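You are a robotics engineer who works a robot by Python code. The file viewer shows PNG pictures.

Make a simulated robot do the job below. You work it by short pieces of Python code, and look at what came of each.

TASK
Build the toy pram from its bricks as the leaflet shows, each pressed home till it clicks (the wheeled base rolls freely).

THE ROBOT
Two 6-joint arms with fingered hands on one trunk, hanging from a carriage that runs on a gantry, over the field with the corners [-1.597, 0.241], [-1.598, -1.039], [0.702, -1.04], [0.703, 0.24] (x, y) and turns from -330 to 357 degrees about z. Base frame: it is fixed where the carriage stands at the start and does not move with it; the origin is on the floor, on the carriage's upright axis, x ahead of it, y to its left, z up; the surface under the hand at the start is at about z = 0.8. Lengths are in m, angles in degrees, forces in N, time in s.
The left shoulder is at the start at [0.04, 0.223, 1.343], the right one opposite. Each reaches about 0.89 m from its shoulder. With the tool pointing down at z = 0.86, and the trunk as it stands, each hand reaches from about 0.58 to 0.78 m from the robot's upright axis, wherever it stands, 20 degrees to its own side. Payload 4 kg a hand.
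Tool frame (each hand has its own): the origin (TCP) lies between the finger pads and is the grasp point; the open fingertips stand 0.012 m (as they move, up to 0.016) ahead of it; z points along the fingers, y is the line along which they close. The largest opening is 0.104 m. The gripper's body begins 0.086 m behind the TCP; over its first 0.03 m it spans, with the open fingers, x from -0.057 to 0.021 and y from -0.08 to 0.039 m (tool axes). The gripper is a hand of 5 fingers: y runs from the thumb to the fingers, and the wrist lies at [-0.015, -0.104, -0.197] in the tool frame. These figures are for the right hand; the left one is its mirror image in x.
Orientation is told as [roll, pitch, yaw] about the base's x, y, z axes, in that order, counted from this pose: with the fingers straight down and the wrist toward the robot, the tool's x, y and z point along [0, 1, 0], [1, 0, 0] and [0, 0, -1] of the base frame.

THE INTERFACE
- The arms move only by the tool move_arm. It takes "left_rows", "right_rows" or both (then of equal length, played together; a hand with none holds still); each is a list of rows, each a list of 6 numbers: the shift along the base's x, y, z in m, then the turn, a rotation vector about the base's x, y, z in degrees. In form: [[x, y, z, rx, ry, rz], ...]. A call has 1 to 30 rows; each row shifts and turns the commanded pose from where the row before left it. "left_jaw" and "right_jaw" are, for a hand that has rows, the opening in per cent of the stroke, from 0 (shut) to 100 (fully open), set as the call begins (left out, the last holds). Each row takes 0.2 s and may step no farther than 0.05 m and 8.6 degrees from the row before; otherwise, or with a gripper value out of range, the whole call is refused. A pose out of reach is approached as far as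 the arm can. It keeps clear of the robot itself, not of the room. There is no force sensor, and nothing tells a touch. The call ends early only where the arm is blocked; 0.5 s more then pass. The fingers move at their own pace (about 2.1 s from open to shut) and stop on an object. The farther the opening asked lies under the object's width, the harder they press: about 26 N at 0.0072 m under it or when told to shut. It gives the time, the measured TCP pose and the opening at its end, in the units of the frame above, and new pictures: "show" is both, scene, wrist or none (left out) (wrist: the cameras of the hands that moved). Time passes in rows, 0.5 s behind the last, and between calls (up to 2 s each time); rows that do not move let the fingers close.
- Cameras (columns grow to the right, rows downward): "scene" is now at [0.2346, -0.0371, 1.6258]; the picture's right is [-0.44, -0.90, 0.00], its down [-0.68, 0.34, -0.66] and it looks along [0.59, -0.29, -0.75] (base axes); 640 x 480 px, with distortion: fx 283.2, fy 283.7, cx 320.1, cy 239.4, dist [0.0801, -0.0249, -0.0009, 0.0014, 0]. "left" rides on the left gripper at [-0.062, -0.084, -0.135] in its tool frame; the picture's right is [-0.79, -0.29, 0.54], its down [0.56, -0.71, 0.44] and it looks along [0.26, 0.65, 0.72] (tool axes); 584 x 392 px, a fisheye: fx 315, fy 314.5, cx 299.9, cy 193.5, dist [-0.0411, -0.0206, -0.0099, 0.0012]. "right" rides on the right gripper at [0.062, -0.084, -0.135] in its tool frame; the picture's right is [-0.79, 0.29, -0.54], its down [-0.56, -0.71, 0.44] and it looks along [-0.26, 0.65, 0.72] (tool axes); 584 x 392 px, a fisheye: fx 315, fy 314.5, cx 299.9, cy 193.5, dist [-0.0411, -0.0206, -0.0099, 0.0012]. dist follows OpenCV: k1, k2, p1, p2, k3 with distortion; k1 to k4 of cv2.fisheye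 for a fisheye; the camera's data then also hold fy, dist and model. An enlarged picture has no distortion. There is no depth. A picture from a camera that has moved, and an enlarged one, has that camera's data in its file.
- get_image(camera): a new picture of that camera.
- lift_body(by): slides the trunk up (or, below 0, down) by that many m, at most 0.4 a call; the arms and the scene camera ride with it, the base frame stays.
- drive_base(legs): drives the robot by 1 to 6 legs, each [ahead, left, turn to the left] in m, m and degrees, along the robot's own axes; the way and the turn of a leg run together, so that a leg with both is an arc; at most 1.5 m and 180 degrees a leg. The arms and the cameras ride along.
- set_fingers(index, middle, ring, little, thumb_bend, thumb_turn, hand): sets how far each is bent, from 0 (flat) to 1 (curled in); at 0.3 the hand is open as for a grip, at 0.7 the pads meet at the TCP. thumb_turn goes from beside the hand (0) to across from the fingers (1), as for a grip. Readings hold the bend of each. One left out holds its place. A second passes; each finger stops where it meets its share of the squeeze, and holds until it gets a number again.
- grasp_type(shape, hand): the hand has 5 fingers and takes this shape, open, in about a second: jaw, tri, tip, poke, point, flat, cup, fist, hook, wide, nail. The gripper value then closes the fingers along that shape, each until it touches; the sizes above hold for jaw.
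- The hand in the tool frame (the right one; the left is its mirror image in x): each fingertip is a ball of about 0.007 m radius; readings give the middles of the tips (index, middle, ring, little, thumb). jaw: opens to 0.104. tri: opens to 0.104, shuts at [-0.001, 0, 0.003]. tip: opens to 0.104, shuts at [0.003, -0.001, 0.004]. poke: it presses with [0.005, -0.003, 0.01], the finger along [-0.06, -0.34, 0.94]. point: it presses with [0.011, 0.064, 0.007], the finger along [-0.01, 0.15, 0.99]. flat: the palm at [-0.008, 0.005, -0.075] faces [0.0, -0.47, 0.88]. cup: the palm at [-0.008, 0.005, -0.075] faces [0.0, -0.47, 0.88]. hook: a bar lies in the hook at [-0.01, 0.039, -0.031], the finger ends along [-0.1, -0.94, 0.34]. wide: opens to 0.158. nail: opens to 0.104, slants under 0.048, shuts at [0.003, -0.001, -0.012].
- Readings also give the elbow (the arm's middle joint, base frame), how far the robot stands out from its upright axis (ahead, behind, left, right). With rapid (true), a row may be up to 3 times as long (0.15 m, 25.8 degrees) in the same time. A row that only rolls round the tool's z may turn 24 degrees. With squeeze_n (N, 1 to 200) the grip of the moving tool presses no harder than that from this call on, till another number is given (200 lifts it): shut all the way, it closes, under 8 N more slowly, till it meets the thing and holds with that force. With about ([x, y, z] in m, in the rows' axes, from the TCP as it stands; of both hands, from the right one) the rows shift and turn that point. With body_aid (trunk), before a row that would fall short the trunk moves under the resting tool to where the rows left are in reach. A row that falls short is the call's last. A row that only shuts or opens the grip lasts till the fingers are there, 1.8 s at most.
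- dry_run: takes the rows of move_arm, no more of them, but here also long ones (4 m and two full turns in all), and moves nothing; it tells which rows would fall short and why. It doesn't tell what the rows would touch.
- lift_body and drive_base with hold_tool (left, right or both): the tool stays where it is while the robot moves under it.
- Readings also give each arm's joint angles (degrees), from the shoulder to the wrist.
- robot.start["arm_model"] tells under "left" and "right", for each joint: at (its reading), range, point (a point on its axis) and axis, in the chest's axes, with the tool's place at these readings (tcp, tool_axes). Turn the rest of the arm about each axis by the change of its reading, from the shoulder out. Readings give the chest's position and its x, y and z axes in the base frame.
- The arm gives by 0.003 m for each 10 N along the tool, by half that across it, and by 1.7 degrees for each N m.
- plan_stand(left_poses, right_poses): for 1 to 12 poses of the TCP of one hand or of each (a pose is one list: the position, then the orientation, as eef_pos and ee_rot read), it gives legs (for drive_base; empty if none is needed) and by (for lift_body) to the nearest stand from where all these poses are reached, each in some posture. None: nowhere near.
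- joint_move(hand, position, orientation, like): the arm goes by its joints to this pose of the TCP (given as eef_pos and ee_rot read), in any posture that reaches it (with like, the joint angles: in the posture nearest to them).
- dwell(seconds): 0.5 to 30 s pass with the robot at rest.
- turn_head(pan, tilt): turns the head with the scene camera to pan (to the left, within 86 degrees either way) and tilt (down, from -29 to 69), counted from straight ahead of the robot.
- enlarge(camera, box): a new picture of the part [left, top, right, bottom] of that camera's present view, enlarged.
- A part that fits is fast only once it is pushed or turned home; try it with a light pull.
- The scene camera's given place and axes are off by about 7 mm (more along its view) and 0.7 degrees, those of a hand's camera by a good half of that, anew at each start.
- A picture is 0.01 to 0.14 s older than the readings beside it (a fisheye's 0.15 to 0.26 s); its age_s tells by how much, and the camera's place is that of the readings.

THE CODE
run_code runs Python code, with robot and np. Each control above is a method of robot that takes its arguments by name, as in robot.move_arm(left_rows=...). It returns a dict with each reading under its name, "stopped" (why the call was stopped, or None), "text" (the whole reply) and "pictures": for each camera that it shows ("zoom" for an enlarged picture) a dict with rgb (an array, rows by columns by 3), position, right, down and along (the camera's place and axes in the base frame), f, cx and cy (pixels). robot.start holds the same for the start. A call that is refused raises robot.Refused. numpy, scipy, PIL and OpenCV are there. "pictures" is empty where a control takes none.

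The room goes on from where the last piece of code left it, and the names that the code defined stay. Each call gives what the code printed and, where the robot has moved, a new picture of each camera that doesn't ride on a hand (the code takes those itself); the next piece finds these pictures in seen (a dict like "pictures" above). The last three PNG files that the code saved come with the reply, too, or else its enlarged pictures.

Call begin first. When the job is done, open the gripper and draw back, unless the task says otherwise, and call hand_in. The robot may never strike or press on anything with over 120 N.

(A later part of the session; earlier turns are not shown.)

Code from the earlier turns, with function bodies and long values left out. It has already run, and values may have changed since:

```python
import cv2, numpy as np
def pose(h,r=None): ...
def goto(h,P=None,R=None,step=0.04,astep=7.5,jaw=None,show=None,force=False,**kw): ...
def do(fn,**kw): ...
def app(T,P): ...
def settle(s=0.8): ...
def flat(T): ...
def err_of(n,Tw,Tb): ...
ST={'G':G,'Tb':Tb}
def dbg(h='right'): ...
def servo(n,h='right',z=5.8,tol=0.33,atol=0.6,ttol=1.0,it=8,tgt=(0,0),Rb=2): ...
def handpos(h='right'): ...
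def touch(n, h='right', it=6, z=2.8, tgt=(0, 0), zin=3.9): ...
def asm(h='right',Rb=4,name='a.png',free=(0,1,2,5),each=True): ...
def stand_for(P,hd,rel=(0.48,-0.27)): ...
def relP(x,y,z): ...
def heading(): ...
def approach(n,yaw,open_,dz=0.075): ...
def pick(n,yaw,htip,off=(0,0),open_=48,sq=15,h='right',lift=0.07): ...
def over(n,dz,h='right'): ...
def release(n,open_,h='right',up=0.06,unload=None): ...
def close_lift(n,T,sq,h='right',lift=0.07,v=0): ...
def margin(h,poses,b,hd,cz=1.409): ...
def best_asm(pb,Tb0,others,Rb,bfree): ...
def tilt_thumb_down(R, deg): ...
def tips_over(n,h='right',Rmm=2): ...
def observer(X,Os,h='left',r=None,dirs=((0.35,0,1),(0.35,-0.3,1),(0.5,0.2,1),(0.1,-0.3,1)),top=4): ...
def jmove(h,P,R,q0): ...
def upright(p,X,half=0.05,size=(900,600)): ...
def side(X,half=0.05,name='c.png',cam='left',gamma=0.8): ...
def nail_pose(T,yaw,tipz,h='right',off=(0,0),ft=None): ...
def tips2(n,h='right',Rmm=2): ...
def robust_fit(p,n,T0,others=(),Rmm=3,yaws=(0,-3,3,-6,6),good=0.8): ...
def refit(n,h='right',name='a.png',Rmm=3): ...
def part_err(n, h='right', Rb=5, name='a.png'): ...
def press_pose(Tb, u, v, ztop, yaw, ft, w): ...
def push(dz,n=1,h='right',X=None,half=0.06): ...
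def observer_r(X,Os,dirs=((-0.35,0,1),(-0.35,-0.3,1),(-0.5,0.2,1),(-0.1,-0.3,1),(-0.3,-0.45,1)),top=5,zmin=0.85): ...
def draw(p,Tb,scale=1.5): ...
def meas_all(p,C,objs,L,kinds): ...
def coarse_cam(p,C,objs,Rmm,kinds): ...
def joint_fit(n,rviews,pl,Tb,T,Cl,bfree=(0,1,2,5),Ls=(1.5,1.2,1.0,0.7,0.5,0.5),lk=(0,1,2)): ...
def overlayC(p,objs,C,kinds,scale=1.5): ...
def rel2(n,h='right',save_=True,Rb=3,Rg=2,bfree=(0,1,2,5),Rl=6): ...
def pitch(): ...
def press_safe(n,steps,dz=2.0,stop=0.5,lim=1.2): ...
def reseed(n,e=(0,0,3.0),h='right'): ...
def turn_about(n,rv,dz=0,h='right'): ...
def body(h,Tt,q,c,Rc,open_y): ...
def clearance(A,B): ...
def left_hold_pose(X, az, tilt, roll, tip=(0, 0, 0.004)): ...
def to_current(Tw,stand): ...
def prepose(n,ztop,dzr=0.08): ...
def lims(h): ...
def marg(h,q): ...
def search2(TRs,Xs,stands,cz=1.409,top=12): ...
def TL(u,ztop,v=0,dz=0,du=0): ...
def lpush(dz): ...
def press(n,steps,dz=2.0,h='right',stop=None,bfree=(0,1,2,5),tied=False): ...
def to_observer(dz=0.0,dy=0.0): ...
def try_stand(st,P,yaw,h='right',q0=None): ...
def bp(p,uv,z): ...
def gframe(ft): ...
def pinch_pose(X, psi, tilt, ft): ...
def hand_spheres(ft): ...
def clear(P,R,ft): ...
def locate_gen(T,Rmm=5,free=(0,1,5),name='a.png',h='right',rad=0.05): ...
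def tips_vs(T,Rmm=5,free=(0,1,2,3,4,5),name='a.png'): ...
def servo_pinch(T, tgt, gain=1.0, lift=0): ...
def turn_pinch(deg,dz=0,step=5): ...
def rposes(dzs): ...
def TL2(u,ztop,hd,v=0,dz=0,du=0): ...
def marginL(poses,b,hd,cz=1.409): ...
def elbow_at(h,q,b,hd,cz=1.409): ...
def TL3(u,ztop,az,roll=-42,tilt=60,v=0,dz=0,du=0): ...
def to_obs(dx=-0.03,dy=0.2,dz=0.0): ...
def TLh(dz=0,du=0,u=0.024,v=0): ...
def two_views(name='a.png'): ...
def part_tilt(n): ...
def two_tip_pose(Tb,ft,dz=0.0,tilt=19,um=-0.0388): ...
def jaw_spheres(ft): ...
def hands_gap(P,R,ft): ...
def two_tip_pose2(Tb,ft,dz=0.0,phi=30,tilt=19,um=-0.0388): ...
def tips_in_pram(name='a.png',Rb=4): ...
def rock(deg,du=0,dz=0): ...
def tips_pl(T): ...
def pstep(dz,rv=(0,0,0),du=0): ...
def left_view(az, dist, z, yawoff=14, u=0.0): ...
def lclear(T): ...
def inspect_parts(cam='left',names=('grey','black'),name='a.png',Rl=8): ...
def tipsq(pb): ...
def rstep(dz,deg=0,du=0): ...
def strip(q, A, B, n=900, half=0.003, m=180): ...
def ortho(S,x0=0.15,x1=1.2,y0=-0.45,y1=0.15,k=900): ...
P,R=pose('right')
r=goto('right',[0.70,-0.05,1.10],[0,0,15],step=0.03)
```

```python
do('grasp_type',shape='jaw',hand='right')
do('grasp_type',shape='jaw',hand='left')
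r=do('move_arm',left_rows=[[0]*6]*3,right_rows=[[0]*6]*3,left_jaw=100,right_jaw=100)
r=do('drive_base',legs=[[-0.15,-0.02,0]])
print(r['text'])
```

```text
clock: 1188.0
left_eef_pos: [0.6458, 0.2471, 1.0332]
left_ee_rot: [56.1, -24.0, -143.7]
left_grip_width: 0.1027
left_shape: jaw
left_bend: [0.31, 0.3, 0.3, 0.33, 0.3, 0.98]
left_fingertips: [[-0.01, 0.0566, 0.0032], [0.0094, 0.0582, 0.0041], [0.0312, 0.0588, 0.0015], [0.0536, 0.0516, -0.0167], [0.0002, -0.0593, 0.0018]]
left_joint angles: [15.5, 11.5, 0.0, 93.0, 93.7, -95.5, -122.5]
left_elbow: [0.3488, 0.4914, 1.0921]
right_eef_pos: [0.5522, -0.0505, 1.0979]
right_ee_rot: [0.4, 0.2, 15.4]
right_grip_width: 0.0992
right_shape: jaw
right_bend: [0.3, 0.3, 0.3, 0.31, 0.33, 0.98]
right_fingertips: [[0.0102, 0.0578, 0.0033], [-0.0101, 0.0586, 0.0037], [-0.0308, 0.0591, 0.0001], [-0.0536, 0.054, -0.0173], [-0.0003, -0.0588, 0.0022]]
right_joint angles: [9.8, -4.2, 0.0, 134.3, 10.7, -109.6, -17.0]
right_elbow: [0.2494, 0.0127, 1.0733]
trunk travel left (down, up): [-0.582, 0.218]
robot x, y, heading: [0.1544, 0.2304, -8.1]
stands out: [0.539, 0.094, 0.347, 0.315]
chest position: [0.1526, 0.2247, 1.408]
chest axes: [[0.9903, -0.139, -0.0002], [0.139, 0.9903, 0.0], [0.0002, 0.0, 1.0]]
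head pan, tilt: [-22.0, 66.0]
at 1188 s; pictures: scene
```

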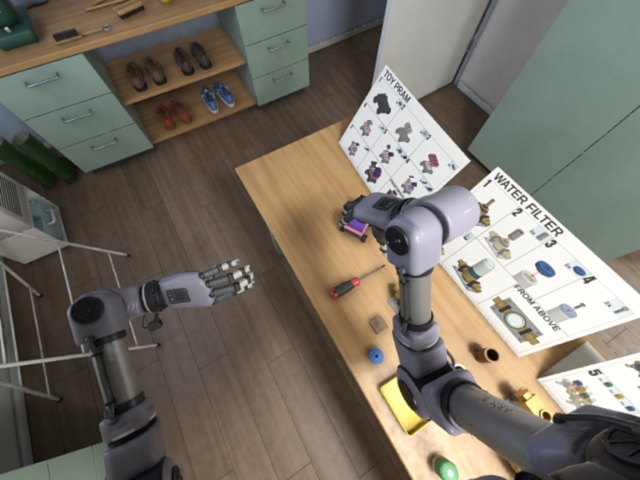

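```python
do('dwell',seconds=3)
X=app(ST['Tb'],[-0.005,0,0.036])
for cam,nm in (('left','a.png'),('right','b.png')):
    try:
        p,im=side(X,0.13,name=nm,cam=cam)
    except Exception as e:
        print(cam,'ERR',e)
```

```text
at 1191 s; pictures: scene, a.png, b.png
```

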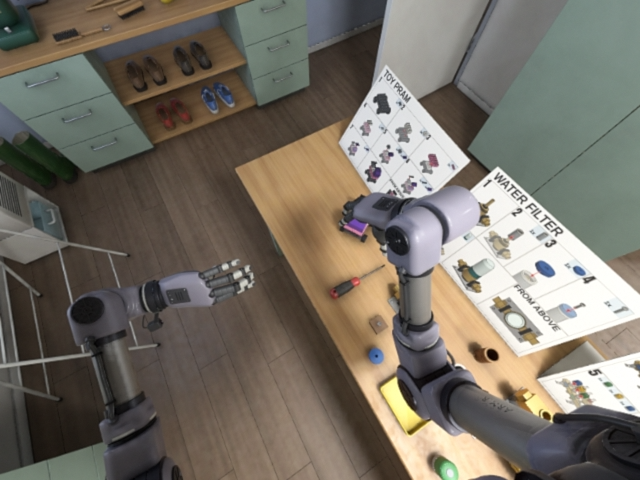

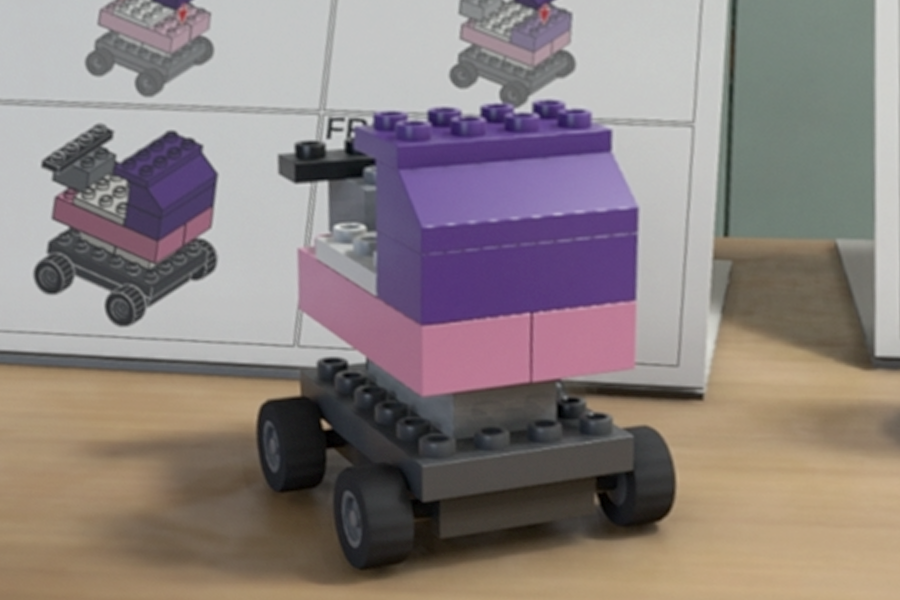

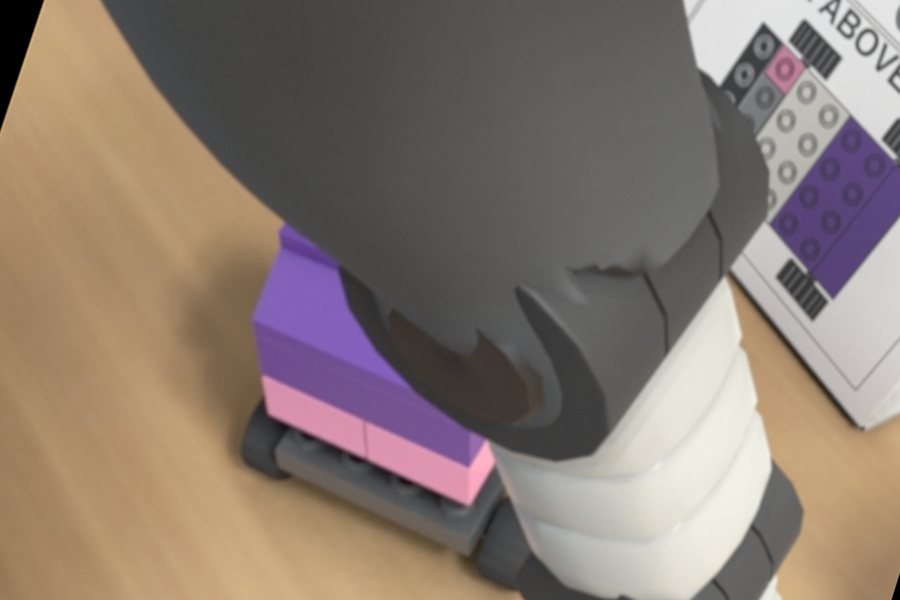

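Request:
hand_in()

```text
Handed in.
```

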